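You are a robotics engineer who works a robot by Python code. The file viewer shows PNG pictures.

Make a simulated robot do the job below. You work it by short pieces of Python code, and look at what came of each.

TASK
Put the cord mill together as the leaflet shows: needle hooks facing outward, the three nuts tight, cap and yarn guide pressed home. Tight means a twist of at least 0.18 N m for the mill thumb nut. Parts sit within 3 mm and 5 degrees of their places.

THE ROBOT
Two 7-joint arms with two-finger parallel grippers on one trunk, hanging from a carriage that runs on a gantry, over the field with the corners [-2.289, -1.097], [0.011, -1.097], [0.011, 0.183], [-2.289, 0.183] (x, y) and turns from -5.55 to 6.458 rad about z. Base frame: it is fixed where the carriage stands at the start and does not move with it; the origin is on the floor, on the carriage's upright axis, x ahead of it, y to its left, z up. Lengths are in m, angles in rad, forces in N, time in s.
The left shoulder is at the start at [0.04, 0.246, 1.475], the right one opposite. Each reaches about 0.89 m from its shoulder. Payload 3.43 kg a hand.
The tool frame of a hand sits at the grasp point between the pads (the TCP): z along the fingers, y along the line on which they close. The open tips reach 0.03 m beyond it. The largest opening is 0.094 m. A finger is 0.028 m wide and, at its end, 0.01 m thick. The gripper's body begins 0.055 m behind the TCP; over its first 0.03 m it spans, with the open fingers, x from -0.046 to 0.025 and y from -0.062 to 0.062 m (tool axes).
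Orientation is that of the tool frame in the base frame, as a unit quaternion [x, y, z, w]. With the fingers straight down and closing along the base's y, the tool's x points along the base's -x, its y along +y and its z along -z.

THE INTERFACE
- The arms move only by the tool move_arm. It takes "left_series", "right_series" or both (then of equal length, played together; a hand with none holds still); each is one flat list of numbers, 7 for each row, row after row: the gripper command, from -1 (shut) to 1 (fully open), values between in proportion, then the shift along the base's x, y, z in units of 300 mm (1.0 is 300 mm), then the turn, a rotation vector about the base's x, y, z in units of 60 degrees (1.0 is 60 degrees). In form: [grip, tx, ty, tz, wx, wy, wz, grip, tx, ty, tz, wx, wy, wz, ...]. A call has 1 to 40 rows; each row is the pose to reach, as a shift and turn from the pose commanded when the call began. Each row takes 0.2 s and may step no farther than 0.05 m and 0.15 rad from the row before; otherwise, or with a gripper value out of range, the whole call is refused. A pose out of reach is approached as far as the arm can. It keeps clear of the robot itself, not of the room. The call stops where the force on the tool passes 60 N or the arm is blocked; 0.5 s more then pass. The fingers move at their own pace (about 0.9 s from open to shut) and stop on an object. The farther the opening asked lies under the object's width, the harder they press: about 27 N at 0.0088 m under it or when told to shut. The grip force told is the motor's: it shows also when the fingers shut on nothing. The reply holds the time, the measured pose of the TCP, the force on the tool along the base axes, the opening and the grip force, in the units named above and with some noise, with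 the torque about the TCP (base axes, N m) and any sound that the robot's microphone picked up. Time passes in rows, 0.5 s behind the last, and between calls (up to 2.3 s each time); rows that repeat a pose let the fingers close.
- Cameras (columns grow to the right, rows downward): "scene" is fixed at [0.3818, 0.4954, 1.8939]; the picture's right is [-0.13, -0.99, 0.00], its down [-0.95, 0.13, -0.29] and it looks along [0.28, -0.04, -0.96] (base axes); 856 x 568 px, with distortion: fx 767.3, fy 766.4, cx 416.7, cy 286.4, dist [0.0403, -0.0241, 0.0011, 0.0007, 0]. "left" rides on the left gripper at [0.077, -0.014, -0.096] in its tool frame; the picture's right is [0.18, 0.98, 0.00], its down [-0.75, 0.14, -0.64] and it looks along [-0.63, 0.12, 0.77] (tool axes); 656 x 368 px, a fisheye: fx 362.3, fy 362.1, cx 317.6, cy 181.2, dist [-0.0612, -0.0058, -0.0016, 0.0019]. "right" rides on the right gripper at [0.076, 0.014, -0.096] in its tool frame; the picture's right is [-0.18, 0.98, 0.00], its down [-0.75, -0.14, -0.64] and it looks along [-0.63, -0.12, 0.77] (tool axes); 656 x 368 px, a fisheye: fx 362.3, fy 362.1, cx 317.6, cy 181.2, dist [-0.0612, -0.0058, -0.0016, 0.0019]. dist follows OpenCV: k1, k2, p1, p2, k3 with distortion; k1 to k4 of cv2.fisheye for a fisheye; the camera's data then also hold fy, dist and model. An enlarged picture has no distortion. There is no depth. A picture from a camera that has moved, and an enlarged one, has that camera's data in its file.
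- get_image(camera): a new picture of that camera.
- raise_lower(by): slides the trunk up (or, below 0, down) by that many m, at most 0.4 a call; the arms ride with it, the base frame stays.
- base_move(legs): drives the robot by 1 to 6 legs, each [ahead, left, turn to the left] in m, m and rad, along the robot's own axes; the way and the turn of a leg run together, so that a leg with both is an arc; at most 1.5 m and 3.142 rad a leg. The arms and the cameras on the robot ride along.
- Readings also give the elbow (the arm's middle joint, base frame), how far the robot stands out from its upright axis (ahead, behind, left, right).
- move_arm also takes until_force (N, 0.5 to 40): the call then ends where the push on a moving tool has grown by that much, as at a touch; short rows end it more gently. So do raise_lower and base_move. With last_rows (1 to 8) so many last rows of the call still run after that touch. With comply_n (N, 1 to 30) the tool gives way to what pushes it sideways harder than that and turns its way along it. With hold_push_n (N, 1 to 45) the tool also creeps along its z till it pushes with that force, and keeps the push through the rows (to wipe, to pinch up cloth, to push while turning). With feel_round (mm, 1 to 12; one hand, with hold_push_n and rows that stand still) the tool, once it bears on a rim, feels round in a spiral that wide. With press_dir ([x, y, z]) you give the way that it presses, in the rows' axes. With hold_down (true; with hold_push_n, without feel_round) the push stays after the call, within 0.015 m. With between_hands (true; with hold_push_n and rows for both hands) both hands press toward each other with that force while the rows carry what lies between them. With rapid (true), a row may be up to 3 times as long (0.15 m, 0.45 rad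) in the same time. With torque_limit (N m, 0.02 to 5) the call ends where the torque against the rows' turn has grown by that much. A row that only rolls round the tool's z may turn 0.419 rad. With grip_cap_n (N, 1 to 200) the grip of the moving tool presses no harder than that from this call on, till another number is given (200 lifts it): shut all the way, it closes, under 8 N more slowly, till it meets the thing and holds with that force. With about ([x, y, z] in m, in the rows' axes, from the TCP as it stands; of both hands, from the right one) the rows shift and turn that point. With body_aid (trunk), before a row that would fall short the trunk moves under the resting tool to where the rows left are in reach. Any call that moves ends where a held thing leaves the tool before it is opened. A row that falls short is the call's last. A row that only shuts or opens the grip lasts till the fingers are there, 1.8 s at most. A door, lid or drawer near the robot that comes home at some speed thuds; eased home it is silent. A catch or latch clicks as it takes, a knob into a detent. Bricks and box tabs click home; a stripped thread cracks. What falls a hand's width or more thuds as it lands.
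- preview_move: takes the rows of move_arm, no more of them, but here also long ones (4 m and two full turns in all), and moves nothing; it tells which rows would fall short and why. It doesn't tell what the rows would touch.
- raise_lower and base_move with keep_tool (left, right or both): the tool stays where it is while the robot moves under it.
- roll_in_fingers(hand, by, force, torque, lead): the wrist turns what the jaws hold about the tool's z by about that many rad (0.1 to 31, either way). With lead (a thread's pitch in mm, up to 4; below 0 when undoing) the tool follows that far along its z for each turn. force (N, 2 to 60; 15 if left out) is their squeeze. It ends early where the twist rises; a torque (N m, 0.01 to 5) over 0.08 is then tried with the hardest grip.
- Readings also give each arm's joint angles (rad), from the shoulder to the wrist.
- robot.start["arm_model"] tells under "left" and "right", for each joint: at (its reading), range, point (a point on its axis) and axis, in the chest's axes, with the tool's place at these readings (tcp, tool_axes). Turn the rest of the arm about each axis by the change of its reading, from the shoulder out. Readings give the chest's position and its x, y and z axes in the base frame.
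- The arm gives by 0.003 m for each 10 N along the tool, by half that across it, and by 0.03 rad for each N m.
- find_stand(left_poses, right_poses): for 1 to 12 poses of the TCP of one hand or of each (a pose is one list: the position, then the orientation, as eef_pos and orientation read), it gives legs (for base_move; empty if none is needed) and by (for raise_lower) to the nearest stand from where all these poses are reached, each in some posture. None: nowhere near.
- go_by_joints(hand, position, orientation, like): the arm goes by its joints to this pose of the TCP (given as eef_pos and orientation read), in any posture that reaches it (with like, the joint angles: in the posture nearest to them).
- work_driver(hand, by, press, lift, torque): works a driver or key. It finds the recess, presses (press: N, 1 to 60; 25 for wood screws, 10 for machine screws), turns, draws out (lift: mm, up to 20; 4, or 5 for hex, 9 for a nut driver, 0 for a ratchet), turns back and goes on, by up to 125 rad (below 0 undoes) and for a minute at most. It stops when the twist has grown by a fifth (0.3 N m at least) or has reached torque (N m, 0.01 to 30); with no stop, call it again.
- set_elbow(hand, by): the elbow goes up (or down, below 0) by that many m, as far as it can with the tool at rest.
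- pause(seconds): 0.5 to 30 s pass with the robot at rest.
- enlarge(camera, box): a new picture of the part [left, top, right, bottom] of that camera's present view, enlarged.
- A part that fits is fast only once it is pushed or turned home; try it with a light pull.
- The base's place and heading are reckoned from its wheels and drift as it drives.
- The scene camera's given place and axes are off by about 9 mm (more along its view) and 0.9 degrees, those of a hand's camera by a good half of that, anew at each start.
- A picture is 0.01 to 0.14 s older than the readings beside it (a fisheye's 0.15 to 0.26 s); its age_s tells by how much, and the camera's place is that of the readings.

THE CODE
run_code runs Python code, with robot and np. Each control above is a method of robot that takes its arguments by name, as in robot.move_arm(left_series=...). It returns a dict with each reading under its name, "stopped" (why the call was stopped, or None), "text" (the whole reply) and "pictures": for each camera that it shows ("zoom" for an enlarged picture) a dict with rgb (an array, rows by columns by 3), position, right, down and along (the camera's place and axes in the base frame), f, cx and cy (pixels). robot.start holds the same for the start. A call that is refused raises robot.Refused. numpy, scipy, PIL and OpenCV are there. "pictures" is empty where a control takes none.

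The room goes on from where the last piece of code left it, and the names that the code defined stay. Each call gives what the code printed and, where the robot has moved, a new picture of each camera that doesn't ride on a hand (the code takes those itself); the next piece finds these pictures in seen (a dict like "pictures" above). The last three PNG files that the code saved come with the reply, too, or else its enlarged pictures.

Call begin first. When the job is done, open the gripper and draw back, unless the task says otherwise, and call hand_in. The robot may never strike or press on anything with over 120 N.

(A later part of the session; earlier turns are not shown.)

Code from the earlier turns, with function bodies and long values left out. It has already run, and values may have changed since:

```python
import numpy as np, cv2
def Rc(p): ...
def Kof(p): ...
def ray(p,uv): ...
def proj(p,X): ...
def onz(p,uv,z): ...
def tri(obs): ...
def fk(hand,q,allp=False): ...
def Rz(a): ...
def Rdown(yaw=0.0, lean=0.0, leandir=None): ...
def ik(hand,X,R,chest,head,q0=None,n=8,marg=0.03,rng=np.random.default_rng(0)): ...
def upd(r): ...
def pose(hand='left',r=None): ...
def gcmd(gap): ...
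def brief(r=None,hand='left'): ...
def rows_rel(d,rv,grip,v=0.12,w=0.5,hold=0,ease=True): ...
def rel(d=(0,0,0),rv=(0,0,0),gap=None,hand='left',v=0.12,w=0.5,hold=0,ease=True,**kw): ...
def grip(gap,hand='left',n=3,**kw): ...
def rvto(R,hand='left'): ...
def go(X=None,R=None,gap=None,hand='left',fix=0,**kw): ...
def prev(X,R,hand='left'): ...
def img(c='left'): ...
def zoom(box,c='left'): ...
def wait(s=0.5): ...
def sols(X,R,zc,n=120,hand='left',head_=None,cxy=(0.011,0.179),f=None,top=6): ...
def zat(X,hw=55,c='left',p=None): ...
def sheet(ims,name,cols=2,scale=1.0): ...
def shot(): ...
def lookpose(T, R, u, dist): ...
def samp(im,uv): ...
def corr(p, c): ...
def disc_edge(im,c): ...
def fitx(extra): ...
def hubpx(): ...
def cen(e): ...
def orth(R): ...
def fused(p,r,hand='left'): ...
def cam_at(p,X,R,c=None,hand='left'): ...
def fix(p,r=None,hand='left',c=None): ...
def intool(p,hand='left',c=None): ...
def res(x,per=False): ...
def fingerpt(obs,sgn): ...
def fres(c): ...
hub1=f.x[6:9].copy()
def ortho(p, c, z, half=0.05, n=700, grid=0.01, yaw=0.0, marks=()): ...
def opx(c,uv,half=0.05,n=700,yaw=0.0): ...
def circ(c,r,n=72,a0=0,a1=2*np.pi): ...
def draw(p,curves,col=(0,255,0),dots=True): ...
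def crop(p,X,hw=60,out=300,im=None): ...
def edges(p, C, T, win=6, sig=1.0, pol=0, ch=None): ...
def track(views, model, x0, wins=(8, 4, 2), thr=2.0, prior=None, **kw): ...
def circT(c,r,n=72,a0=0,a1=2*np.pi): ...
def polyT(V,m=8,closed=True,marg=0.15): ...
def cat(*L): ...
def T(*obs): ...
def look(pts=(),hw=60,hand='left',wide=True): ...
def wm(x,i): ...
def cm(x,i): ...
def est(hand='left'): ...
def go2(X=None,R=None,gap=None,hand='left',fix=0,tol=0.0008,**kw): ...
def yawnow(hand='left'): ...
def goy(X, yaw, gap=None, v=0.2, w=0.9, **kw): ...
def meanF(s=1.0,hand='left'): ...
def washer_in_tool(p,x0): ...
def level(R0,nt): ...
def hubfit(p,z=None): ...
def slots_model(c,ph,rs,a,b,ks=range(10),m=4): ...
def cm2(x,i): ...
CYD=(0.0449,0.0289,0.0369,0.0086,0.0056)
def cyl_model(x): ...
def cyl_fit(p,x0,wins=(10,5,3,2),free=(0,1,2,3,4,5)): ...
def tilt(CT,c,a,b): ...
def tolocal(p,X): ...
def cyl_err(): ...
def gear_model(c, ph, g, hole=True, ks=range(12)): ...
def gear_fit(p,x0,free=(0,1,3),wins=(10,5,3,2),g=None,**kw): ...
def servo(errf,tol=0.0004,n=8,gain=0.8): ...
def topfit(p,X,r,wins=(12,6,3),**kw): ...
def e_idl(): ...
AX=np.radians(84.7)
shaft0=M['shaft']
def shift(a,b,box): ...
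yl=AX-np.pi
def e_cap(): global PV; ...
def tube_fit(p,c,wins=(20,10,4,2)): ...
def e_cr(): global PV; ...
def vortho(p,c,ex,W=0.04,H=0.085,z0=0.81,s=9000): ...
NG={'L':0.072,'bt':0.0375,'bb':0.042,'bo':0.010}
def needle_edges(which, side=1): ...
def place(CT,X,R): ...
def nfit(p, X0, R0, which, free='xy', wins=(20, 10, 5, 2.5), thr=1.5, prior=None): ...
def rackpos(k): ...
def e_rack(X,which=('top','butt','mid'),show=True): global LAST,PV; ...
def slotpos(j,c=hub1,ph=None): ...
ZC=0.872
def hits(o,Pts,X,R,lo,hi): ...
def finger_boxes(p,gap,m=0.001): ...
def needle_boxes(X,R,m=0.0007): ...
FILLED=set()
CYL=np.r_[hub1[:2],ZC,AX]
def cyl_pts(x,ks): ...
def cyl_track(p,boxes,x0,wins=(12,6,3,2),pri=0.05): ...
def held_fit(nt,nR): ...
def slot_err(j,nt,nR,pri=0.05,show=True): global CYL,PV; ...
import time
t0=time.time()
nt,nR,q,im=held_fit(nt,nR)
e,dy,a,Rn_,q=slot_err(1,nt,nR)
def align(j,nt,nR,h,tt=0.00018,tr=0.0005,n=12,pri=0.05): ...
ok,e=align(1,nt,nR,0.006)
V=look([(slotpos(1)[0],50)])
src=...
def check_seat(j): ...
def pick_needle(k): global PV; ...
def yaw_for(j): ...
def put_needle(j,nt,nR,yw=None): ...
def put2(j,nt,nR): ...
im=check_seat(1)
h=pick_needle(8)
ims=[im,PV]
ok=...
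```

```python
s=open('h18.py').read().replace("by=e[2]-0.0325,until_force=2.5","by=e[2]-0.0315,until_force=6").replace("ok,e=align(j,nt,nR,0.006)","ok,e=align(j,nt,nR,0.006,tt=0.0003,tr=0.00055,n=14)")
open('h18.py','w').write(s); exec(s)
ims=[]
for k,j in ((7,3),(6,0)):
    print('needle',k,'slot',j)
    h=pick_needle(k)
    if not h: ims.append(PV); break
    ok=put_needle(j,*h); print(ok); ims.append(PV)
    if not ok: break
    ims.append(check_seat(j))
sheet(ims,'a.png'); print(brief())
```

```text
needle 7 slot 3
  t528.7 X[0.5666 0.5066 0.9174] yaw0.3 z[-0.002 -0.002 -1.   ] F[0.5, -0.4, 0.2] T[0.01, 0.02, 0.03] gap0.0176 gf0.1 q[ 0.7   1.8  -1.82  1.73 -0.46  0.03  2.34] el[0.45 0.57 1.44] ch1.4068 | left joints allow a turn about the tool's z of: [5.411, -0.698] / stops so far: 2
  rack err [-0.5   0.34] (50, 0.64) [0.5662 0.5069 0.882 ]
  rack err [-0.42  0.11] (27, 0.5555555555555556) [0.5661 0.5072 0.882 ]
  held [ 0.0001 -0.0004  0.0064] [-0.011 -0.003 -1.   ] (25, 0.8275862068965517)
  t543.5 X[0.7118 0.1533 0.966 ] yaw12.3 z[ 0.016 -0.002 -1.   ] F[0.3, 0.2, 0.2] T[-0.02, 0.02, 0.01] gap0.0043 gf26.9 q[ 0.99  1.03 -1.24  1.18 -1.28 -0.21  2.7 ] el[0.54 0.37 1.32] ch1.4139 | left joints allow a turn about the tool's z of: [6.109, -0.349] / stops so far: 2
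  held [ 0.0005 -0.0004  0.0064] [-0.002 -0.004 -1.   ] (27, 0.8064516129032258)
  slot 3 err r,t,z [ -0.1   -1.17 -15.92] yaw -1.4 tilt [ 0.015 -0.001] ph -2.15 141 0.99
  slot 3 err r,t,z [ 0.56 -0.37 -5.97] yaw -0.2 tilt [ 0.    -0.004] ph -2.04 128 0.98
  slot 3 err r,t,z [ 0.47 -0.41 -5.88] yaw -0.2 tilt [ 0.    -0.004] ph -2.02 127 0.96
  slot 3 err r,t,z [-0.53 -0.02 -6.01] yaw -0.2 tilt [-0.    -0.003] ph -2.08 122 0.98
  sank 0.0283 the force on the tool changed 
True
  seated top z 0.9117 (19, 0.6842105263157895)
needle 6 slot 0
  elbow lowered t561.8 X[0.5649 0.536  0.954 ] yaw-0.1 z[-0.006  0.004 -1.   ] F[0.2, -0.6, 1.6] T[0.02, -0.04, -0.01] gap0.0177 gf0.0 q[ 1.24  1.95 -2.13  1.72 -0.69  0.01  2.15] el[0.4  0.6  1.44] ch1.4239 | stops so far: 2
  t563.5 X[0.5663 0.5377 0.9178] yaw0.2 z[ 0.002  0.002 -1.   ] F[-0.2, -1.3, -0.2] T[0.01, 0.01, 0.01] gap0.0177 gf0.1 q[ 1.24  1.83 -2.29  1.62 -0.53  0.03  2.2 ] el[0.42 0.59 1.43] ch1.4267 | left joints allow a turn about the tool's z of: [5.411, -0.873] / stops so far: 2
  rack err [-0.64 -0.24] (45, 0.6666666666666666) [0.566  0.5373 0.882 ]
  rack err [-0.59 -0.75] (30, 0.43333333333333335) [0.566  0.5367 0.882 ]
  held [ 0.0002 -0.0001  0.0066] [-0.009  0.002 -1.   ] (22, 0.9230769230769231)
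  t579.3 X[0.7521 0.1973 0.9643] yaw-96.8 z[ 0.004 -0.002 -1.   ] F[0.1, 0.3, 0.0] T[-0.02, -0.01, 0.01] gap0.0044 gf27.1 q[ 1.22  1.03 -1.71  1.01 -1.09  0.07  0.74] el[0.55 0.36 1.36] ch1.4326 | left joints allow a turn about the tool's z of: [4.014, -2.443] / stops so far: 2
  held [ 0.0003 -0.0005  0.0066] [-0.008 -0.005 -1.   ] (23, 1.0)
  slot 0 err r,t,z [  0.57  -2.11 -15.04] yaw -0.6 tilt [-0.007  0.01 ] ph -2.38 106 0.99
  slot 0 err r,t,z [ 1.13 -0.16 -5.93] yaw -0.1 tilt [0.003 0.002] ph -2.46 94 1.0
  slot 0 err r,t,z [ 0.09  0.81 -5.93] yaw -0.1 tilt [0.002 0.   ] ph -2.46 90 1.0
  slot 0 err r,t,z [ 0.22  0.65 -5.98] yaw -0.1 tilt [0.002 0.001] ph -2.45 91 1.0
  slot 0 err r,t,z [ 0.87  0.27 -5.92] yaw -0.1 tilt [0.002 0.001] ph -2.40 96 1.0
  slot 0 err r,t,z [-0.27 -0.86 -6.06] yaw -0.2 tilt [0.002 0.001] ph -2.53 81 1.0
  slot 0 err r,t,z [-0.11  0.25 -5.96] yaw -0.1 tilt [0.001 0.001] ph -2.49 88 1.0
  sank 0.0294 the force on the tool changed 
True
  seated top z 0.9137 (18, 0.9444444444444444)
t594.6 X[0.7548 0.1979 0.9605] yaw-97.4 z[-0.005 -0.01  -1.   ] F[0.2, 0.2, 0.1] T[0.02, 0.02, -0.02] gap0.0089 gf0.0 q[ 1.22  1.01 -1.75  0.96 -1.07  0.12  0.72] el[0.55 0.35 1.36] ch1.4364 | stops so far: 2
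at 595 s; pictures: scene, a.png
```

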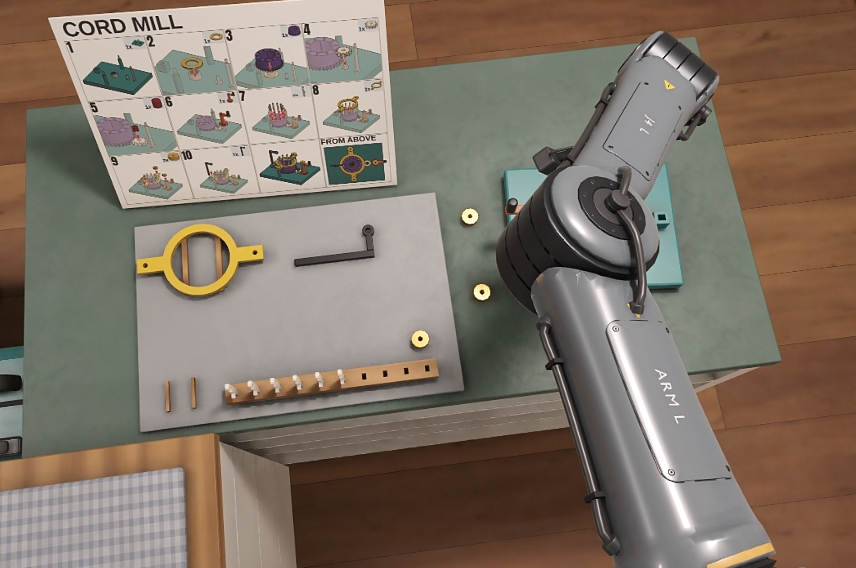

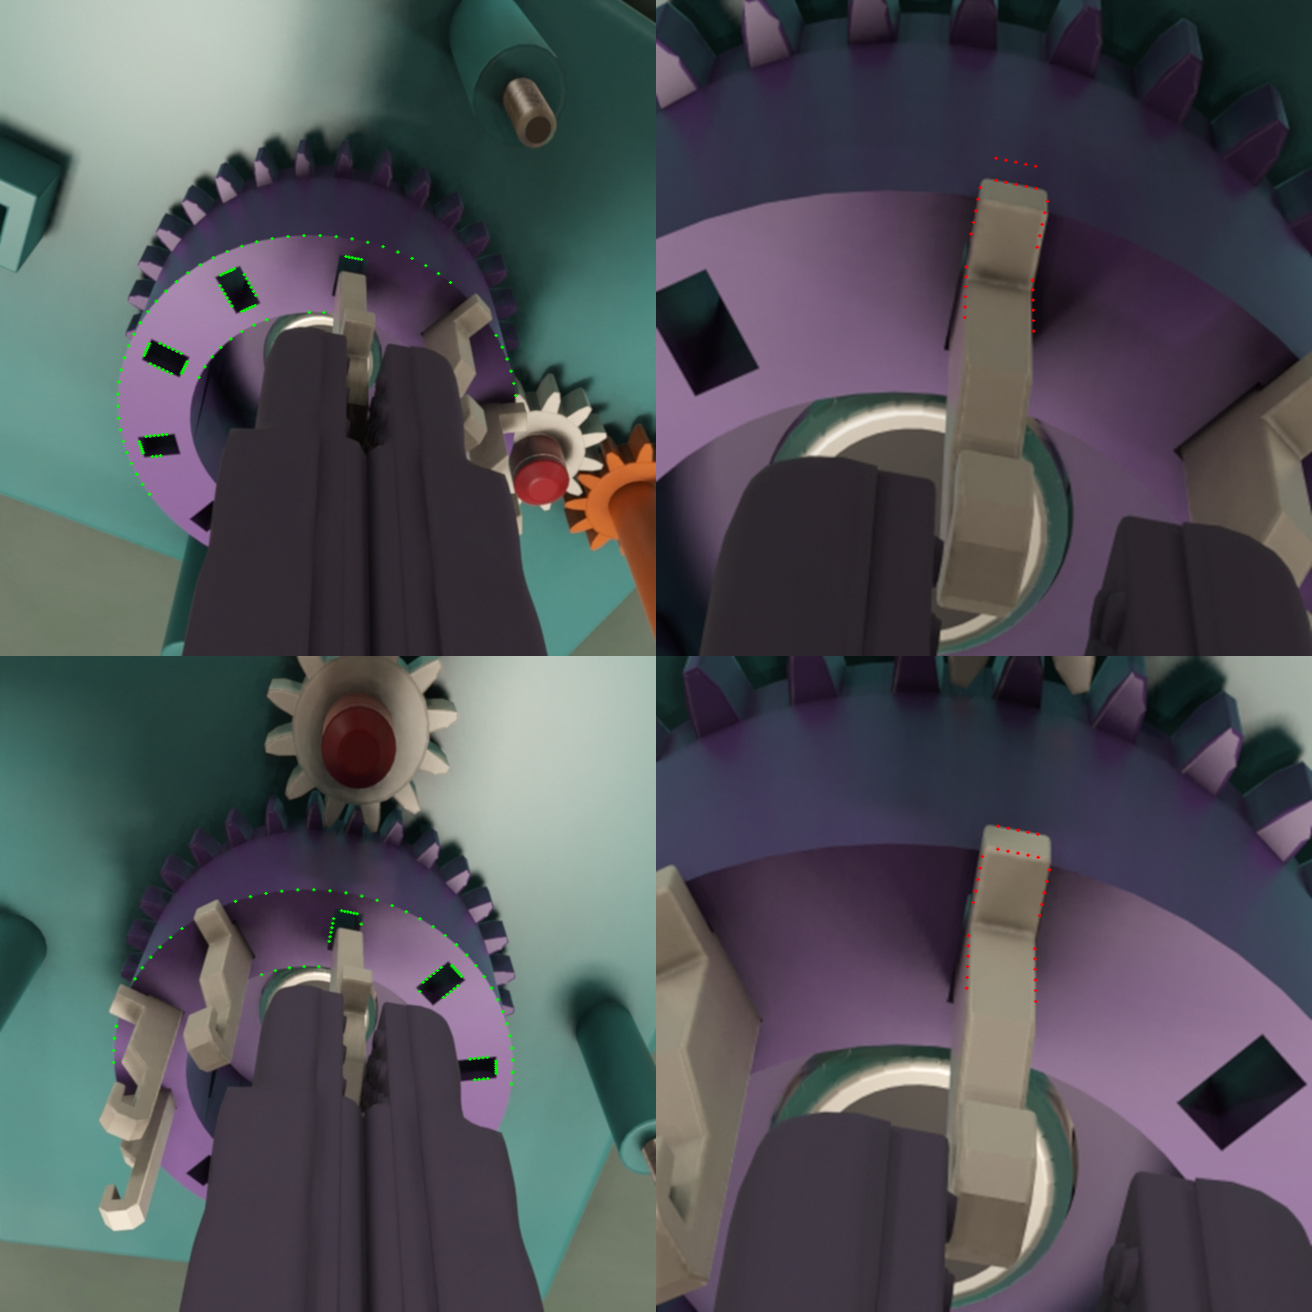

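```python
s=open('h18.py').read().replace("""    q=r['left_joint angles']
""","""    if r['chest position'][2]>1.375: r=upd(robot.raise_lower(by=1.36-r['chest position'][2],keep_tool='left'))
    q=r['left_joint angles']
""")
open('h18.py','w').write(s); exec(s)
def run(pairs):
    ims=[]
    for k,j in pairs:
        print('needle',k,'slot',j)
        h=pick_needle(k); globals()['HELD']=h
        if not h: ims.append(PV); break
        ok=put_needle(j,*h); print(ok); ims.append(PV)
        if not ok: break
        ims.append(check_seat(j))
    sheet(ims,'a.png',cols=2,scale=0.75); print(brief())
run(((5,9),(4,8),(3,7)))
```

```text
needle 5 slot 9
  t602.5 X[0.5664 0.5672 0.9167] yaw-0.1 z[ 0.002 -0.002 -1.   ] F[0.0, -0.1, 0.0] T[0.0, 0.0, 0.01] gap0.0177 gf0.2 q[ 0.95  1.98 -1.96  1.72 -0.59  0.11  2.16] el[0.4  0.6  1.41] ch1.3596 | left joints allow a turn about the tool's z of: [5.411, -1.047] / stops so far: 2
  rack err [-1.12  1.04] (44, 0.5681818181818182) [0.5656 0.5679 0.882 ]
  rack err [ 0.11 -0.08] (42, 0.8095238095238095) [0.5667 0.5675 0.882 ]
  rack err [ 0.02 -0.56] (32, 0.5) [0.5663 0.5667 0.882 ]
  held [-0.0003 -0.0009  0.0058] [-0.006 -0.011 -1.   ] (25, 0.9655172413793104)
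  t619.7 X[0.7757 0.1886 0.9632] yaw-134.1 z[-0.016 -0.003 -1.   ] F[0.9, -0.4, 1.1] T[-0.02, 0.03, -0.02] gap0.0044 gf27.2 q[ 1.34  1.01 -1.67  0.93 -1.28  0.09  0.  ] el[0.56 0.35 1.32] ch1.3659 | left joints allow a turn about the tool's z of: [3.316, -3.142] / stops so far: 2
  held [-0.0003 -0.0004  0.0058] [-0.006 -0.004 -1.   ] (28, 0.90625)
  slot 9 err r,t,z [ -0.12  -1.22 -15.84] yaw -0.2 tilt [ 0.006 -0.007] ph -2.91 105 1.0
  slot 9 err r,t,z [ 0.26  0.71 -6.29] yaw -0.1 tilt [ 0.002 -0.002] ph -2.95 84 1.0
  slot 9 err r,t,z [-0.03 -0.85 -6.41] yaw -0.2 tilt [ 0.002 -0.002] ph -2.99 81 1.0
  slot 9 err r,t,z [ 0.85 -0.15 -6.31] yaw -0.2 tilt [ 0.002 -0.003] ph -2.96 89 1.0
  slot 9 err r,t,z [ 0.3   0.73 -6.3 ] yaw -0.1 tilt [ 0.002 -0.002] ph -2.88 84 1.0
  slot 9 err r,t,z [-0.66 -0.07 -6.35] yaw -0.2 tilt [ 0.001 -0.001] ph -2.96 74 1.0
  slot 9 err r,t,z [ 0.29  0.71 -6.12] yaw -0.1 tilt [ 0.002 -0.001] ph -2.92 83 1.0
  slot 9 err r,t,z [-0.05 -0.85 -6.27] yaw -0.2 tilt [ 0.002 -0.002] ph -2.99 80 1.0
  slot 9 err r,t,z [ 0.25  0.71 -6.15] yaw -0.1 tilt [ 0.001 -0.001] ph -2.93 84 0.99
  slot 9 err r,t,z [ 0.7  -0.28 -6.14] yaw -0.2 tilt [ 0.003 -0.001] ph -2.94 85 1.0
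  slot 9 err r,t,z [ 0.21  0.66 -6.05] yaw -0.1 tilt [ 0.002 -0.001] ph -2.86 84 1.0
  slot 9 err r,t,z [ 0.08  0.55 -6.09] yaw -0.1 tilt [ 0.002 -0.001] ph -2.87 84 1.0
  slot 9 err r,t,z [-0.8  -0.18 -6.23] yaw -0.2 tilt [ 0.002 -0.002] ph -2.99 73 1.0
  slot 9 err r,t,z [ 0.19  0.58 -5.85] yaw -0.1 tilt [ 0.001 -0.   ] ph -2.87 83 0.99
False
t634.7 X[0.7763 0.1863 0.9557] yaw-134.1 z[-0.01  -0.002 -1.   ] F[0.6, 1.2, 1.0] T[0.03, -0.03, 0.03] gap0.0044 gf27.4 q[ 1.32  1.   -1.67  0.92 -1.25  0.09  0.  ] el[0.55 0.34 1.31] ch1.3659 | left joints allow a turn about the tool's z of: [3.316, -3.142] / stops so far: 2
at 635 s; pictures: scene, a.png
```

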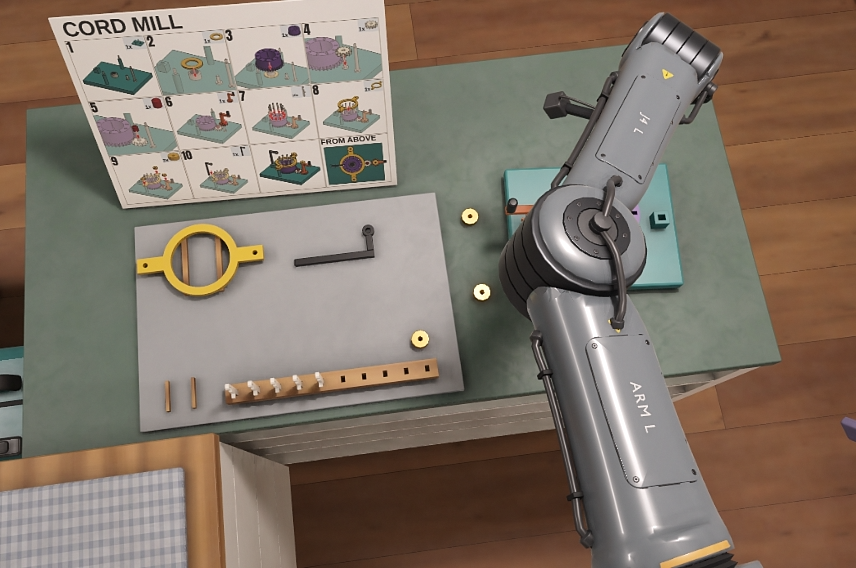

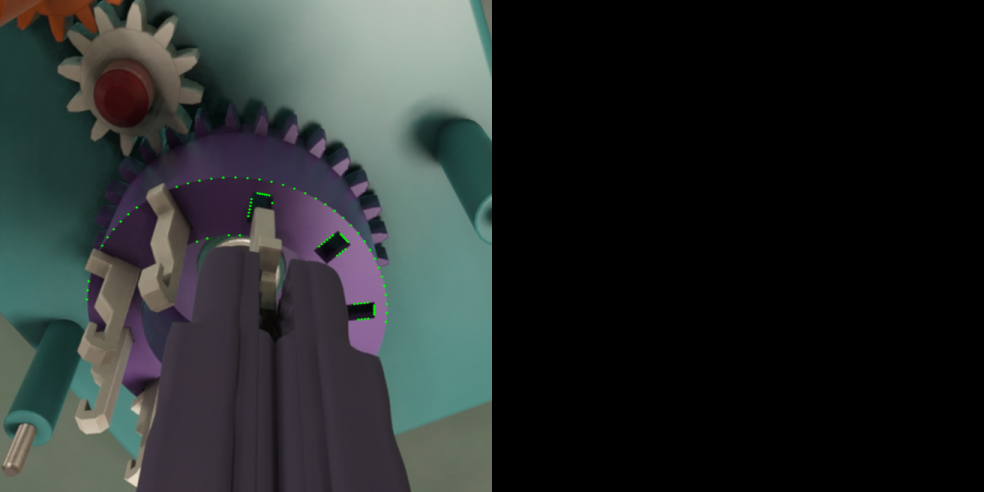

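```python
src = r'''
RNG=np.random.default_rng(1)
def align(j,nt,nR,h,tt=0.00018,tr=0.0005,n=12,pri=0.05):
    hh=h
    for i in range(n+8):
        e,dy,a,Rn_,q=slot_err(j,nt,nR,pri,show=False)
        if q[1]<0.7 or q[0]<30: print('bad fit',q); return False,e
        tl=np.cross(Rn_[:,2],[0,0,1]); rv=np.zeros(3)
        if i<2 and (np.linalg.norm(tl)>0.007 or abs(dy)>0.012): rv=tl*0.8+np.array([0,0,dy*0.8])
        dz=e[2]+hh
        if abs(e[1])<tt and abs(e[0])<tr and not rv.any() and e[2]>-0.012:
            print('  aligned after',i,(e*1000).round(2),'yaw %.1f'%np.degrees(dy),'tilt',tl[:2].round(3),'ph %.2f'%np.degrees(CYL[3]-AX),q[0]); return True,e
        d=Rz(a)@np.array([e[0]*(0.7 if abs(e[0])>0.0003 else 0),e[1]*(0.8 if abs(e[1])>0.0007 else 0.6),0])
        if i>=3 and i%3==0: hh=0.009 if hh<0.007 else 0.005; dz=e[2]+hh; d[2]=dz
        if abs(dz)>0.002: d[2]=dz
        foot=est()[1]@(nt+nR@[0,0,-0.071]); d=d-np.cross(rv,foot)
        r=rel(d,rv,hold=1,v=0.04)
        if r['stopped']: print(r['stopped']); return False,e
    return False,e
'''
open('h17.py','w').write(src); exec(src)
ok=put2(9,*HELD); print(ok)
if ok:
    check_seat(9); run(((4,8),(3,7)))
```

```text
t637.4 X[0.7722 0.1861 0.9658] yaw-134.1 z[-0.01  -0.002 -1.   ] F[-0.3, 0.0, 0.4] T[0.01, 0.0, -0.01] gap0.0044 gf27.0 q[ 1.4   1.03 -1.76  0.98 -1.24  0.12  0.05] el[0.56 0.35 1.32] ch1.3605 | left joints allow a turn about the tool's z of: [3.316, -3.142] / stops so far: 2
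  held [-0.0003 -0.0004  0.0058] [-0.005 -0.004 -1.   ] (32, 0.8055555555555556)
  aligned after 8 [ 0.01  0.24 -5.5 ] yaw -0.2 tilt [ 0.    -0.002] ph -2.91 81
  sank 0.0308 the force on the tool changed 
True
  seated top z 0.9111 (17, 0.8235294117647058)
needle 4 slot 8
  t663.7 X[0.5672 0.5963 0.9159] yaw0.3 z[-0.002 -0.004 -1.   ] F[-0.1, 0.2, -0.5] T[-0.02, -0.01, 0.01] gap0.0182 gf0.1 q[ 1.27  2.04 -2.14  1.61 -0.73  0.1   2.  ] el[0.37 0.62 1.39] ch1.3681 | left joints allow a turn about the tool's z of: [5.411, -1.396] / stops so far: 2
  rack err [-0.24  0.73] (43, 0.7209302325581395) [0.5668 0.5971 0.882 ]
  rack err [-0.32  0.79] (44, 0.7272727272727273) [0.5667 0.5972 0.882 ]
  rack err [-0.29  0.79] (43, 0.7441860465116279) [0.5667 0.5972 0.882 ]
  rack err [-0.66 -0.29] (44, 0.6818181818181818) [0.5658 0.5972 0.882 ]
  rack err [ 0.   -0.61] (28, 0.7142857142857143) [0.5657 0.5971 0.882 ]
  held [-0.0001 -0.0009  0.0073] [-0.002 -0.009 -1.   ] (26, 0.9666666666666667)
  t684.4 X[0.7865 0.1667 0.9648] yaw-169.9 z[ 0.003  0.012 -1.   ] F[-0.8, 0.8, 0.2] T[-0.03, -0.04, 0.01] gap0.0046 gf26.9 q[ 1.41  0.91 -1.86  0.83 -1.2   0.19 -0.58] el[0.56 0.31 1.33] ch1.3733 | left joints allow a turn about the tool's z of: [2.793, -3.84] / stops so far: 2
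  held [ 0.0002 -0.0004  0.0073] [ 0.002 -0.004 -1.   ] (29, 0.8484848484848485)
  aligned after 11 [-0.05 -0.12 -8.92] yaw -0.2 tilt [ 0. -0.] ph -3.13 91
  sank 0.0304 None
True
  seated top z 0.9143 (23, 0.7391304347826086)
needle 3 slot 7
  t713.8 X[0.5658 0.6267 0.9177] yaw0.0 z[-0.002 -0.004 -1.   ] F[-0.1, -0.4, 0.5] T[0.0, -0.02, 0.01] gap0.0177 gf0.1 q[ 1.34  2.06 -2.2   1.53 -0.74  0.14  1.91] el[0.37 0.62 1.39] ch1.3728 | left joints allow a turn about the tool's z of: [5.411, -1.571] / stops so far: 2
  rack err [0.47 0.41] (45, 0.6666666666666666) [0.566  0.6269 0.882 ]
  rack err [0.89 0.08] (27, 0.7037037037037037) [0.5662 0.627  0.882 ]
  held [-0.001  -0.0012  0.0067] [-0.004 -0.02  -1.   ] (25, 0.9310344827586207)
  t733.2 X[0.7834 0.144  0.966 ] yaw153.7 z[ 0.007  0.013 -1.   ] F[-0.4, -0.2, 0.4] T[0.01, 0.03, -0.02] gap0.0043 gf26.8 q[ 1.39  0.85 -1.85  0.78 -1.19  0.19 -1.2 ] el[0.55 0.29 1.33] ch1.3854 | left joints allow a turn about the tool's z of: [2.094, -4.538] / stops so far: 2
  held [-0.0006 -0.001   0.0067] [ 0.002 -0.014 -1.   ] (21, 0.96)
  aligned after 2 [ 0.02  0.26 -6.53] yaw -0.3 tilt [-0.001 -0.002] ph -3.32 81
  sank 0.0296 None
True
  seated top z 0.9114 (29, 0.6206896551724138)
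t744.0 X[0.7834 0.1422 0.9574] yaw153.7 z[ 0.007  0.013 -1.   ] F[0.5, 1.0, -0.3] T[-0.01, 0.0, -0.02] gap0.0087 gf0.1 q[ 1.37  0.83 -1.86  0.76 -1.17  0.2  -1.2 ] el[0.55 0.28 1.33] ch1.3842 | stops so far: 2
at 744 s; pictures: scene, a.png
```

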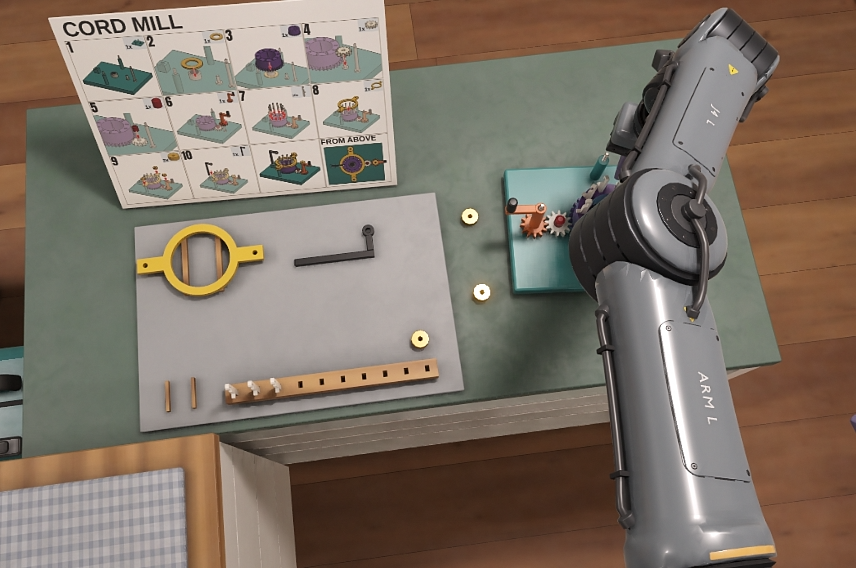

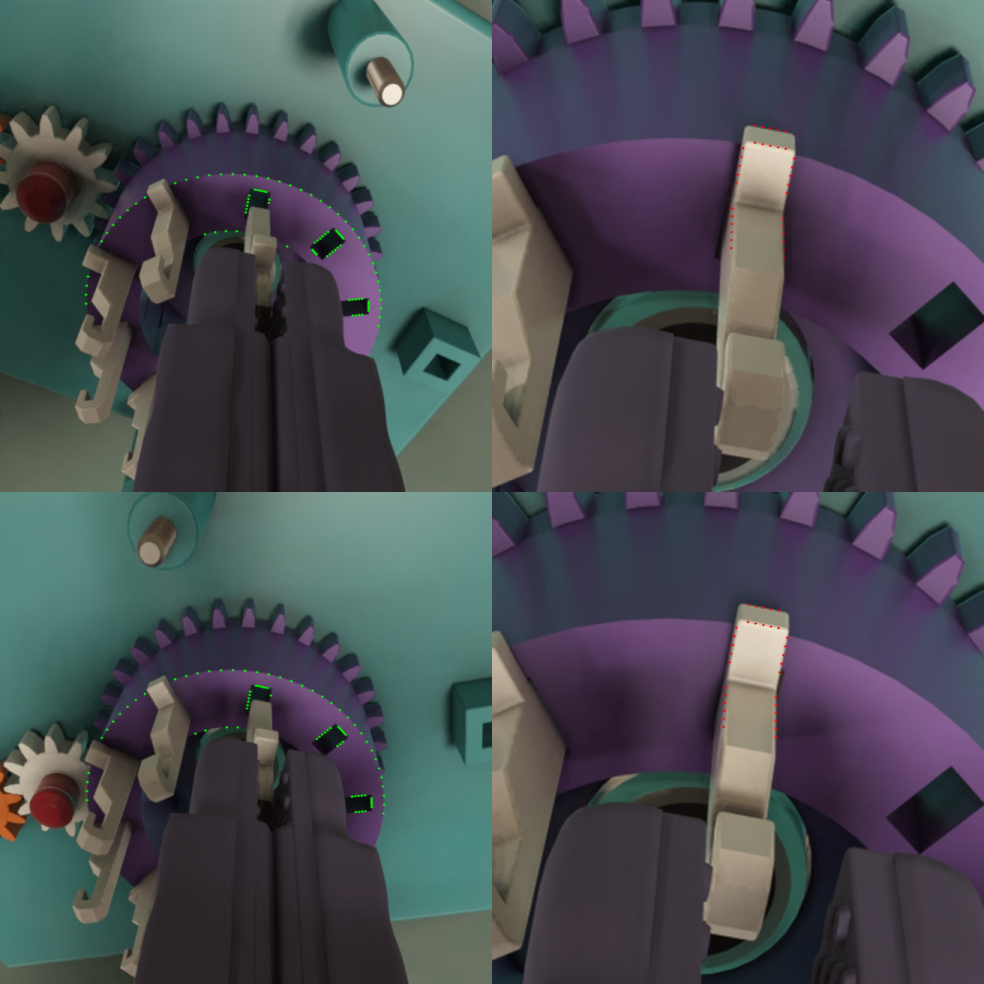

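```python
sp,a=slotpos(4,CYL,CYL[3]); print(sp,np.degrees(a-np.pi))
for zc in (1.30,1.38):
  for z in (0.96,):
    print(zc,z); rows=sols(np.r_[sp[:2],z],Rdown(a-np.pi),zc,n=150,top=0)
    for m,q,el in sorted([r_ for r_ in rows if r_[1][2]<0 and r_[1][5]>-1],key=lambda r_:r_[2][2])[::2]: print('   ',round(m,2),q.round(2),el.round(3))
```

```text
[0.7241 0.1346 0.872 ] 45.37535310288254
1.3 0.96
    0.03 [ 1.39  1.07 -1.53  1.26 -1.44 -0.05 -2.9 ] [0.557 0.361 1.267]
    0.05 [ 1.43  1.07 -1.6   1.27 -1.41 -0.02 -2.88] [0.557 0.36  1.273]
    0.18 [ 1.65  1.05 -1.95  1.31 -1.28  0.12 -2.81] [0.559 0.356 1.304]
    0.19 [ 1.9   0.98 -2.38  1.37 -1.08  0.28 -2.69] [0.557 0.34  1.345]
    0.04 [ 1.97  0.93 -2.52  1.39 -0.99  0.34 -2.63] [0.556 0.332 1.361]
    0.03 [ 1.98  0.93 -2.53  1.39 -0.98  0.34 -2.63] [0.555 0.331 1.362]
    0.03 [ 1.98  0.93 -2.54  1.39 -0.98  0.34 -2.63] [0.555 0.331 1.362]
    0.03 [-0.99  2.54 -0.02  1.49 -0.35  0.55 -2.23] [0.532 0.256 1.427]
    0.03 [-0.99  2.54 -0.02  1.49 -0.35  0.55 -2.23] [0.532 0.256 1.427]
1.38 0.96
    0.17 [ 1.19  1.   -1.45  1.13 -1.3  -0.1  -2.97] [0.552 0.347 1.306]
    0.17 [ 1.19  1.   -1.45  1.13 -1.3  -0.1  -2.97] [0.552 0.347 1.306]
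    0.17 [ 1.19  1.   -1.45  1.13 -1.3  -0.1  -2.97] [0.552 0.347 1.306]
    0.17 [ 1.19  1.   -1.45  1.13 -1.3  -0.1  -2.97] [0.552 0.347 1.306]
    0.17 [ 1.19  1.   -1.45  1.13 -1.3  -0.1  -2.97] [0.552 0.347 1.306]
    0.17 [ 1.19  1.   -1.45  1.13 -1.3  -0.1  -2.97] [0.552 0.347 1.306]
    0.17 [ 1.19  1.   -1.45  1.13 -1.3  -0.1  -2.97] [0.552 0.347 1.306]
    0.17 [ 1.19  1.   -1.46  1.13 -1.3  -0.09 -2.97] [0.552 0.346 1.306]
    0.19 [ 1.23  1.   -1.53  1.14 -1.27 -0.06 -2.95] [0.553 0.346 1.312]
    0.33 [ 1.62  0.95 -2.24  1.24 -0.98  0.22 -2.73] [0.561 0.323 1.372]
    0.16 [ 1.71  0.91 -2.41  1.27 -0.89  0.28 -2.65] [0.561 0.314 1.388]
    0.08 [ 1.74  0.89 -2.48  1.28 -0.84  0.31 -2.62] [0.561 0.308 1.395]
    0.05 [ 1.76  0.88 -2.52  1.29 -0.82  0.32 -2.6 ] [0.561 0.306 1.398]
at 744 s; pictures: none, as the robot has not moved
```

```python
run(((2,4),(1,5)))
```

```text
needle 2 slot 4
  t755.7 X[0.5646 0.6573 0.9162] yaw0.5 z[-0.     0.006 -1.   ] F[-0.5, 0.3, -1.7] T[0.01, -0.02, 0.01] gap0.018 gf0.1 q[ 1.33  2.09 -2.17  1.47 -0.77  0.19  1.84] el[0.35 0.62 1.38] ch1.3588 | left joints allow a turn about the tool's z of: [5.411, -1.571] / stops so far: 2
  rack err [ 0.14 -0.34] (42, 0.7857142857142857) [0.5651 0.6572 0.882 ]
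  rack err [-0.45 -0.45] (27, 0.6296296296296297) [0.5654 0.6574 0.882 ]
  held [ 0.0002 -0.0001  0.0062] [-0.003  0.004 -1.   ] (23, 0.8148148148148148)
  t779.9 X[0.7231 0.1349 0.9643] yaw46.0 z[ 0.001  0.009 -1.   ] F[-0.9, -0.5, -0.1] T[-0.05, -0.01, -0.03] gap0.0045 gf27.5 q[ 1.54  1.   -1.99  1.24 -1.16  0.12 -2.8 ] el[0.56 0.34 1.35] ch1.3625 | left joints allow a turn about the tool's z of: [0.349, -5.934] / stops so far: 2
  held [ 0.0004 -0.0005  0.0062] [-0.001 -0.004 -1.   ] (30, 0.8529411764705882)
  aligned after 7 [-0.18 -0.29 -4.91] yaw -0.1 tilt [-0.003 -0.004] ph -4.25 100
  sank 0.0294 None
True
  seated top z 0.9112 (17, 0.7058823529411765)
needle 1 slot 5
  t812.3 X[0.5642 0.6878 0.9177] yaw-0.0 z[-0.004  0.    -1.   ] F[0.7, 0.7, 0.3] T[-0.01, -0.03, 0.03] gap0.0179 gf0.1 q[ 1.76  2.22 -2.17  1.28 -1.11  0.01  1.5 ] el[0.31 0.64 1.31] ch1.3633 | left joints allow a turn about the tool's z of: [5.411, -1.745] / stops so far: 2
  rack err [0.88 0.01] (41, 0.6829268292682927) [0.5658 0.6873 0.882 ]
  rack err [0.12 0.06] (27, 0.7037037037037037) [0.5659 0.6874 0.882 ]
  held [0.     0.     0.0061] [-0.     0.006 -1.   ] (18, 0.8636363636363636)
  t837.4 X[0.7448 0.1233 0.9642] yaw80.5 z[-0.01  -0.006 -1.   ] F[0.2, 1.4, 0.5] T[-0.03, 0.03, -0.01] gap0.0044 gf27.2 q[ 1.41  0.92 -1.86  1.02 -1.17  0.14 -2.32] el[0.56 0.31 1.34] ch1.3848 | left joints allow a turn about the tool's z of: [0.873, -5.585] / stops so far: 2
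  held [-0.0009 -0.0005  0.0061] [-0.007 -0.004 -1.   ] (31, 0.8571428571428571)
  aligned after 2 [-0.31  0.15 -6.78] yaw -0.1 tilt [0.005 0.001] ph -5.01 80
  sank 0.0288 None
True
  seated top z 0.9138 (27, 0.6666666666666666)
t849.0 X[0.7422 0.123  0.9596] yaw79.9 z[ 0.006 -0.    -1.   ] F[-0.6, 0.6, 0.3] T[0.02, -0.01, -0.03] gap0.0091 gf0.1 q[ 1.43  0.92 -1.9   1.06 -1.13  0.13 -2.29] el[0.56 0.31 1.34] ch1.384 | stops so far: 2
at 849 s; pictures: scene, a.png
```

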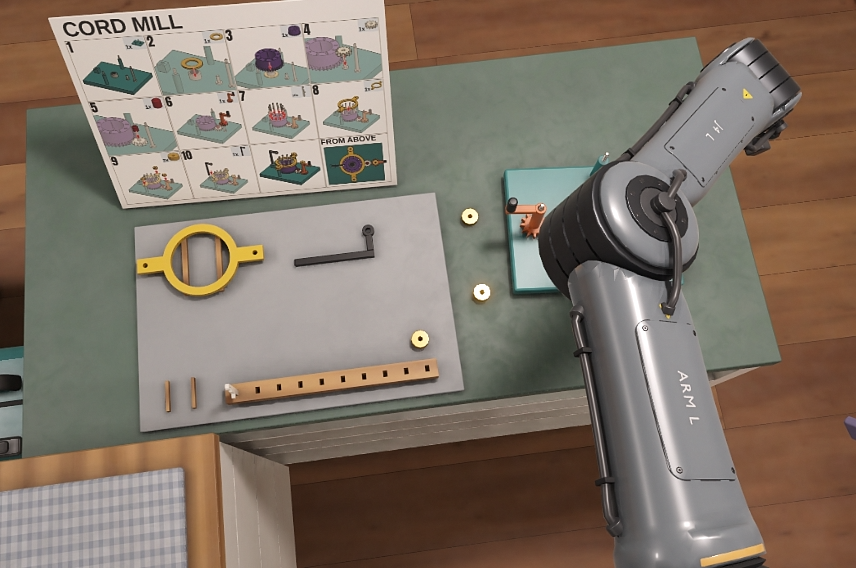

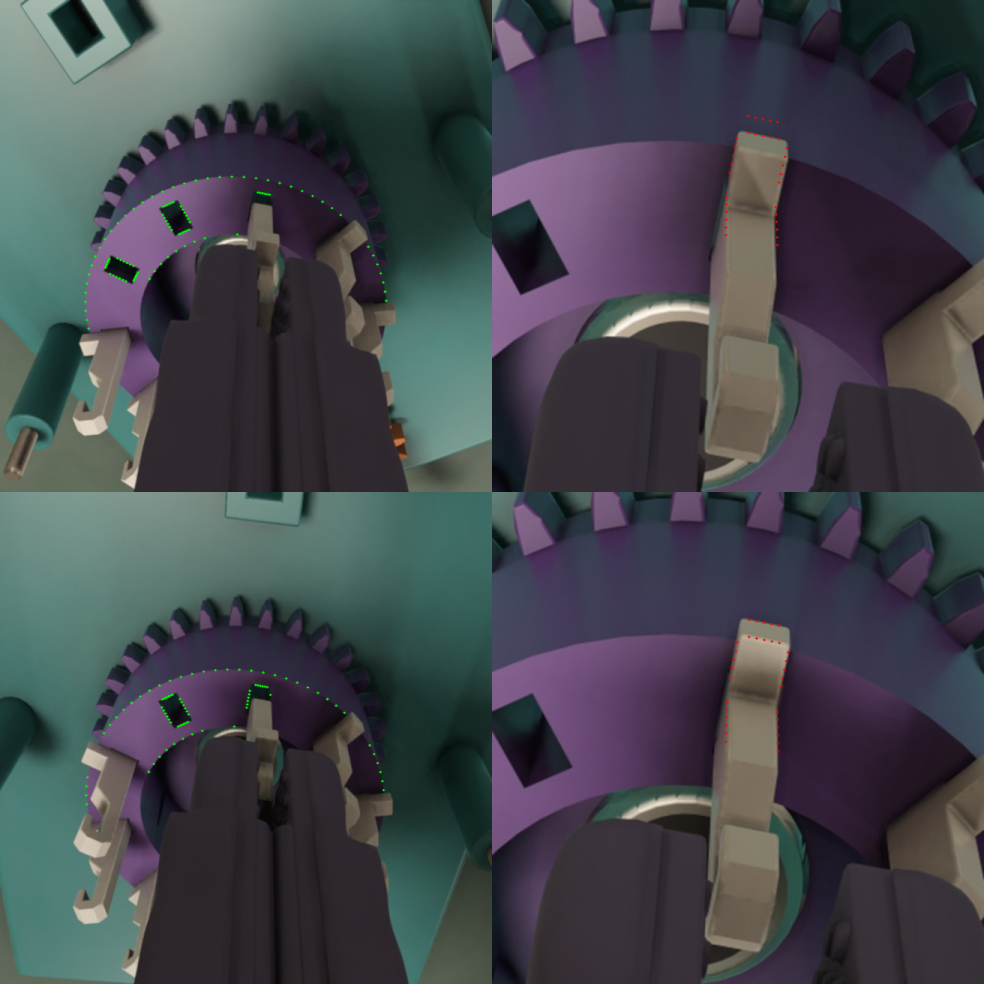

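```python
V=look([(np.r_[CYL[:2],ZC]*0.5+slotpos(6,CYL,CYL[3])[0]*0.5,110)],wide=False); p=V['z'][0]
x,q,C=cyl_track(p,finger_boxes(p,0.009),CYL,wins=(15,8,4,2)); print(x,q,np.degrees(x[3]-AX)); CYL[3]=x[3]
s=open('h17.py').read().replace("hh=h\n","hh=h=0.009\n").replace("hh=0.009 if hh<0.007 else 0.005","hh=0.011 if hh<0.01 else 0.008").replace("e[2]>-0.012","e[2]>-0.013"); exec(s)
run(((0,6),))
```

```text
[0.7497 0.1605 0.872  1.3788] (67, 1.0, 0.05156220075391068) -5.70007501099844
needle 0 slot 6
  t864.5 X[0.5644 0.7166 0.9162] yaw0.3 z[-0.002 -0.    -1.   ] F[-0.9, -0.4, 0.3] T[0.01, 0.0, 0.02] gap0.0178 gf0.0 q[ 1.57  2.13 -2.25  1.21 -0.92  0.22  1.58] el[0.34 0.63 1.34] ch1.3628 | left joints allow a turn about the tool's z of: [5.411, -1.745] / stops so far: 2
  rack err [-0.37  1.  ] (42, 0.6666666666666666) [0.5653 0.7182 0.882 ]
  rack err [-0.35  0.03] (40, 0.7) [0.5655 0.7169 0.882 ]
  rack err [-0.52  0.04] (30, 0.6333333333333333) [0.5657 0.7171 0.882 ]
  held [ 0.0002 -0.0006  0.0056] [-0.001 -0.001 -1.   ] (23, 0.8518518518518519)
  t885.9 X[0.7639 0.1288 0.9646] yaw115.4 z[ 0.001  0.002 -1.   ] F[0.0, 0.0, 0.4] T[0.02, 0.03, -0.05] gap0.0043 gf27.3 q[ 1.48  0.89 -1.96  0.96 -1.16  0.21 -1.73] el[0.56 0.3  1.34] ch1.3693 | left joints allow a turn about the tool's z of: [1.571, -4.887] / stops so far: 2
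  held [ 0.0005 -0.0006  0.0056] [ 0.003 -0.005 -1.   ] (29, 0.8181818181818182)
  aligned after 2 [-0.38  0.28 -8.83] yaw -0.4 tilt [-0.002 -0.006] ph -5.70 48
  sank 0.0281 None
True
  seated top z 0.9112 (27, 0.7777777777777778)
t897.7 X[0.7651 0.1253 0.9592] yaw115.7 z[-0.001  0.003 -1.   ] F[0.5, 0.3, -1.2] T[-0.03, -0.01, -0.01] gap0.0088 gf0.1 q[ 1.49  0.87 -1.99  0.95 -1.14  0.23 -1.71] el[0.56 0.3  1.33] ch1.366 | stops so far: 2
at 898 s; pictures: scene, a.png
```

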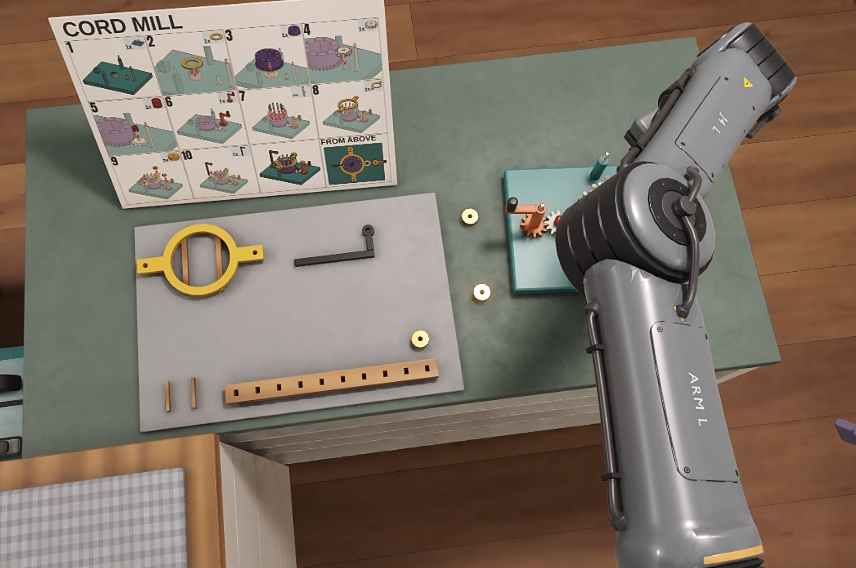

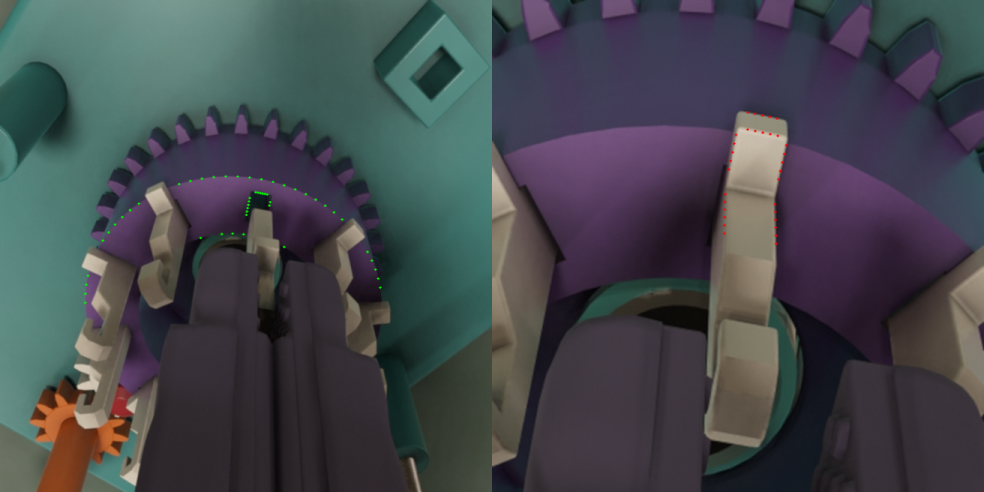

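```python
r=rel([0,0,0.04]); r=goy([0.76,0.17,1.0],-2.6,gap=0.094); r=goy([0.735,0.17,1.0],-0.8); print(brief())
V=look([(hub1+[0,0,0.04],95)])
pr=img('right'); u=proj(pr,hub1+[0,0,0.045]); zr_=zoom([u[0]-45,u[1]-45,u[0]+45,u[1]+45],'right')
sheet([V['w'],V['z'][0],np.ascontiguousarray(zr_['rgb'][::-1,::-1])],'a.png',cols=3)
```

```text
t906.3 X[0.7349 0.1692 0.9992] yaw-45.9 z[ 0.007  0.001 -1.   ] F[-0.5, -0.6, -0.8] T[0.01, 0.01, 0.01] gap0.0938 gf0.1 q[ 1.31  1.12 -1.51  1.23 -1.36 -0.05  1.72] el[0.55 0.38 1.33] ch1.3736 | left joints allow a turn about the tool's z of: [4.887, -1.222] / stops so far: 2
at 907 s; pictures: scene, a.png
```

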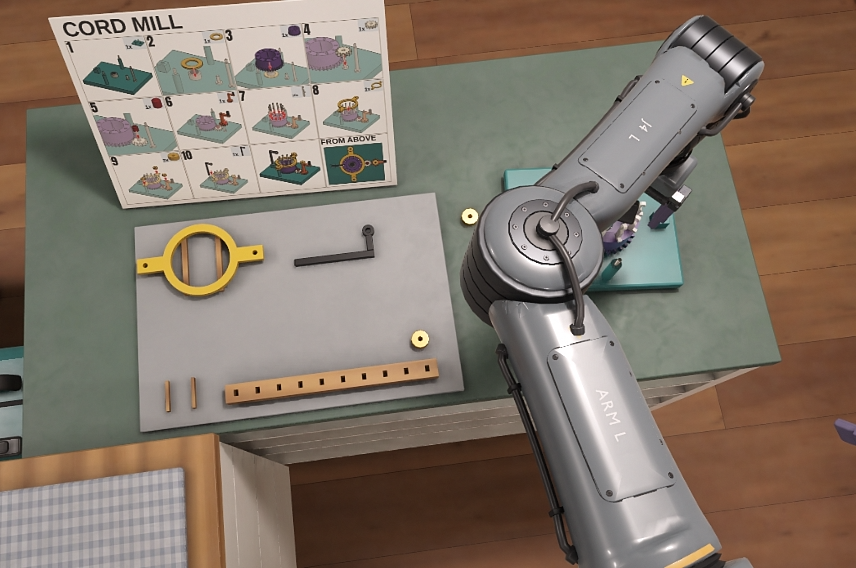

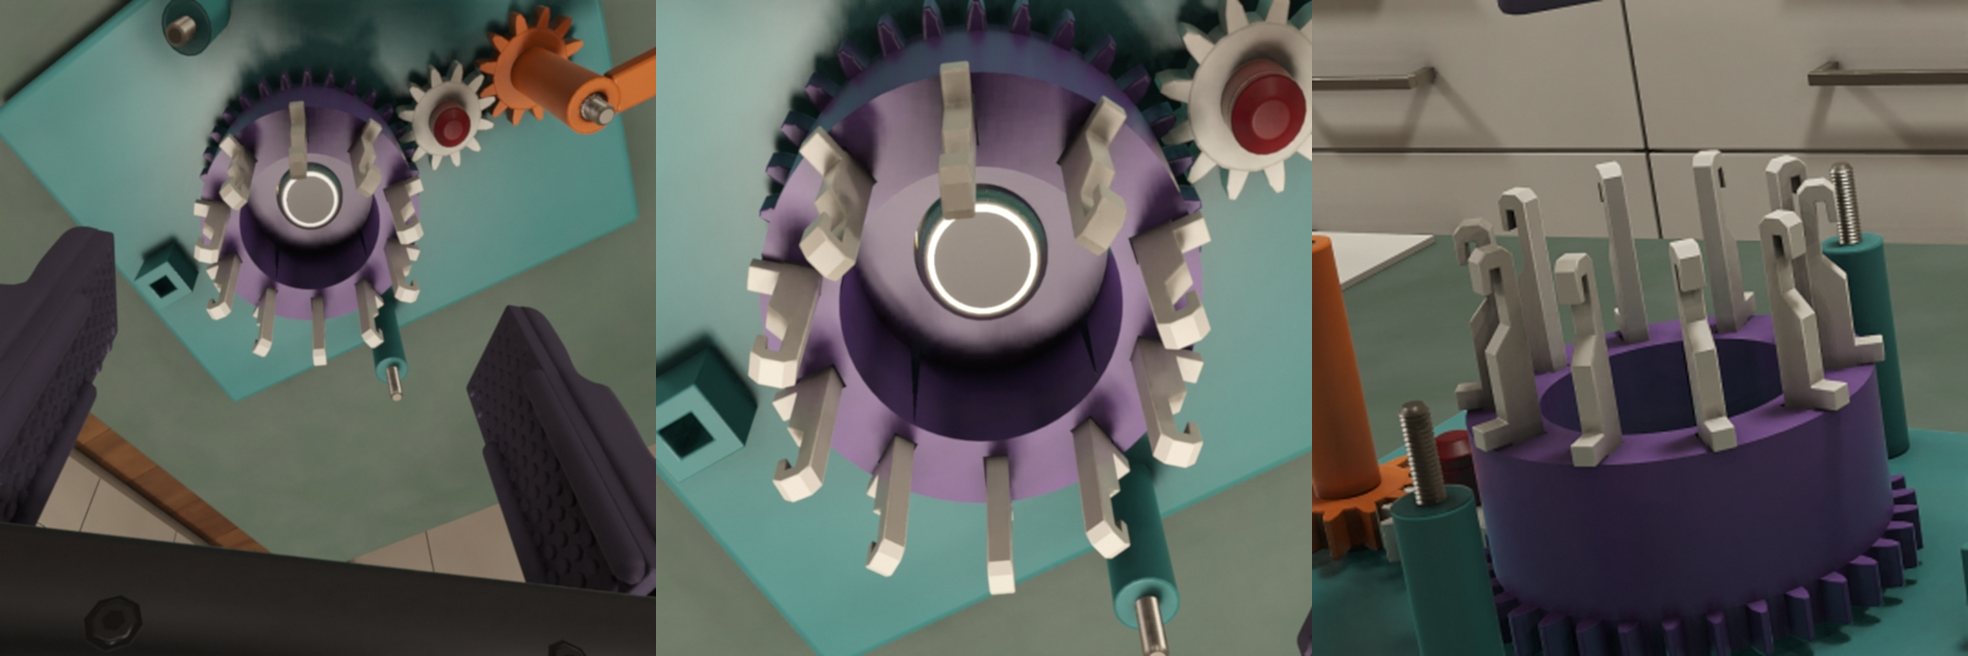

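```python
kn0=shaft0+0.042*np.array([np.cos(AX-0.12),np.sin(AX-0.12),0]); kn0[2]=0.9235
r=go2([kn0[0],kn0[1],0.99],Rdown(yl),gap=0.03,v=0.1); print(brief())
def crank_angle(show=None):
    V=look([(np.r_[(shaft0[:2]+kn0[:2])/2,0.91],75)],wide=False); p=V['z'][0]
    s,q=topfit(p,shaft0,0.002,wins=(15,8,4))
    best=None
    for a0 in np.radians(np.arange(-16,12,4)):
        def m(y,i):
            R=Rz(AX+y[0]); return cat(*[polyT(np.array([[0.011,sg*0.006,0],[0.03,sg*0.006,0]])@R.T+[s[0],s[1],0.8975],10,False) for sg in (1,-1)])
        y,q2=track([p],m,[a0],wins=(12,6,3))
        sc=q2[0]*q2[1]
        if best is None or sc>best[0]: best=(sc,y[0],m(y,0)[0])
    return np.degrees(best[1]),best[0],draw(p,[best[2],circ(s,0.002,16)]),p
a,sc,im,p=crank_angle(); print(a,sc)
sheet([im,ortho(p,shaft0+[0,0.02,0],0.8975,half=0.04,n=656,grid=0.01,yaw=AX,marks=[shaft0])],'a.png')
```

```text
t908.9 X[0.7665 0.3042 0.9911] yaw-95.3 z[-0.007 -0.001 -1.   ] F[-0.3, 0.2, 0.6] T[0.0, -0.02, -0.04] gap0.0305 gf0.1 q[ 1.29  1.32 -1.6   1.15 -1.27  0.06  0.59] el[0.54 0.45 1.34] ch1.3736 | left joints allow a turn about the tool's z of: [3.665, -2.443] / stops so far: 2
-2.8969868739598135 10.0
at 909 s; pictures: scene, a.png
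```

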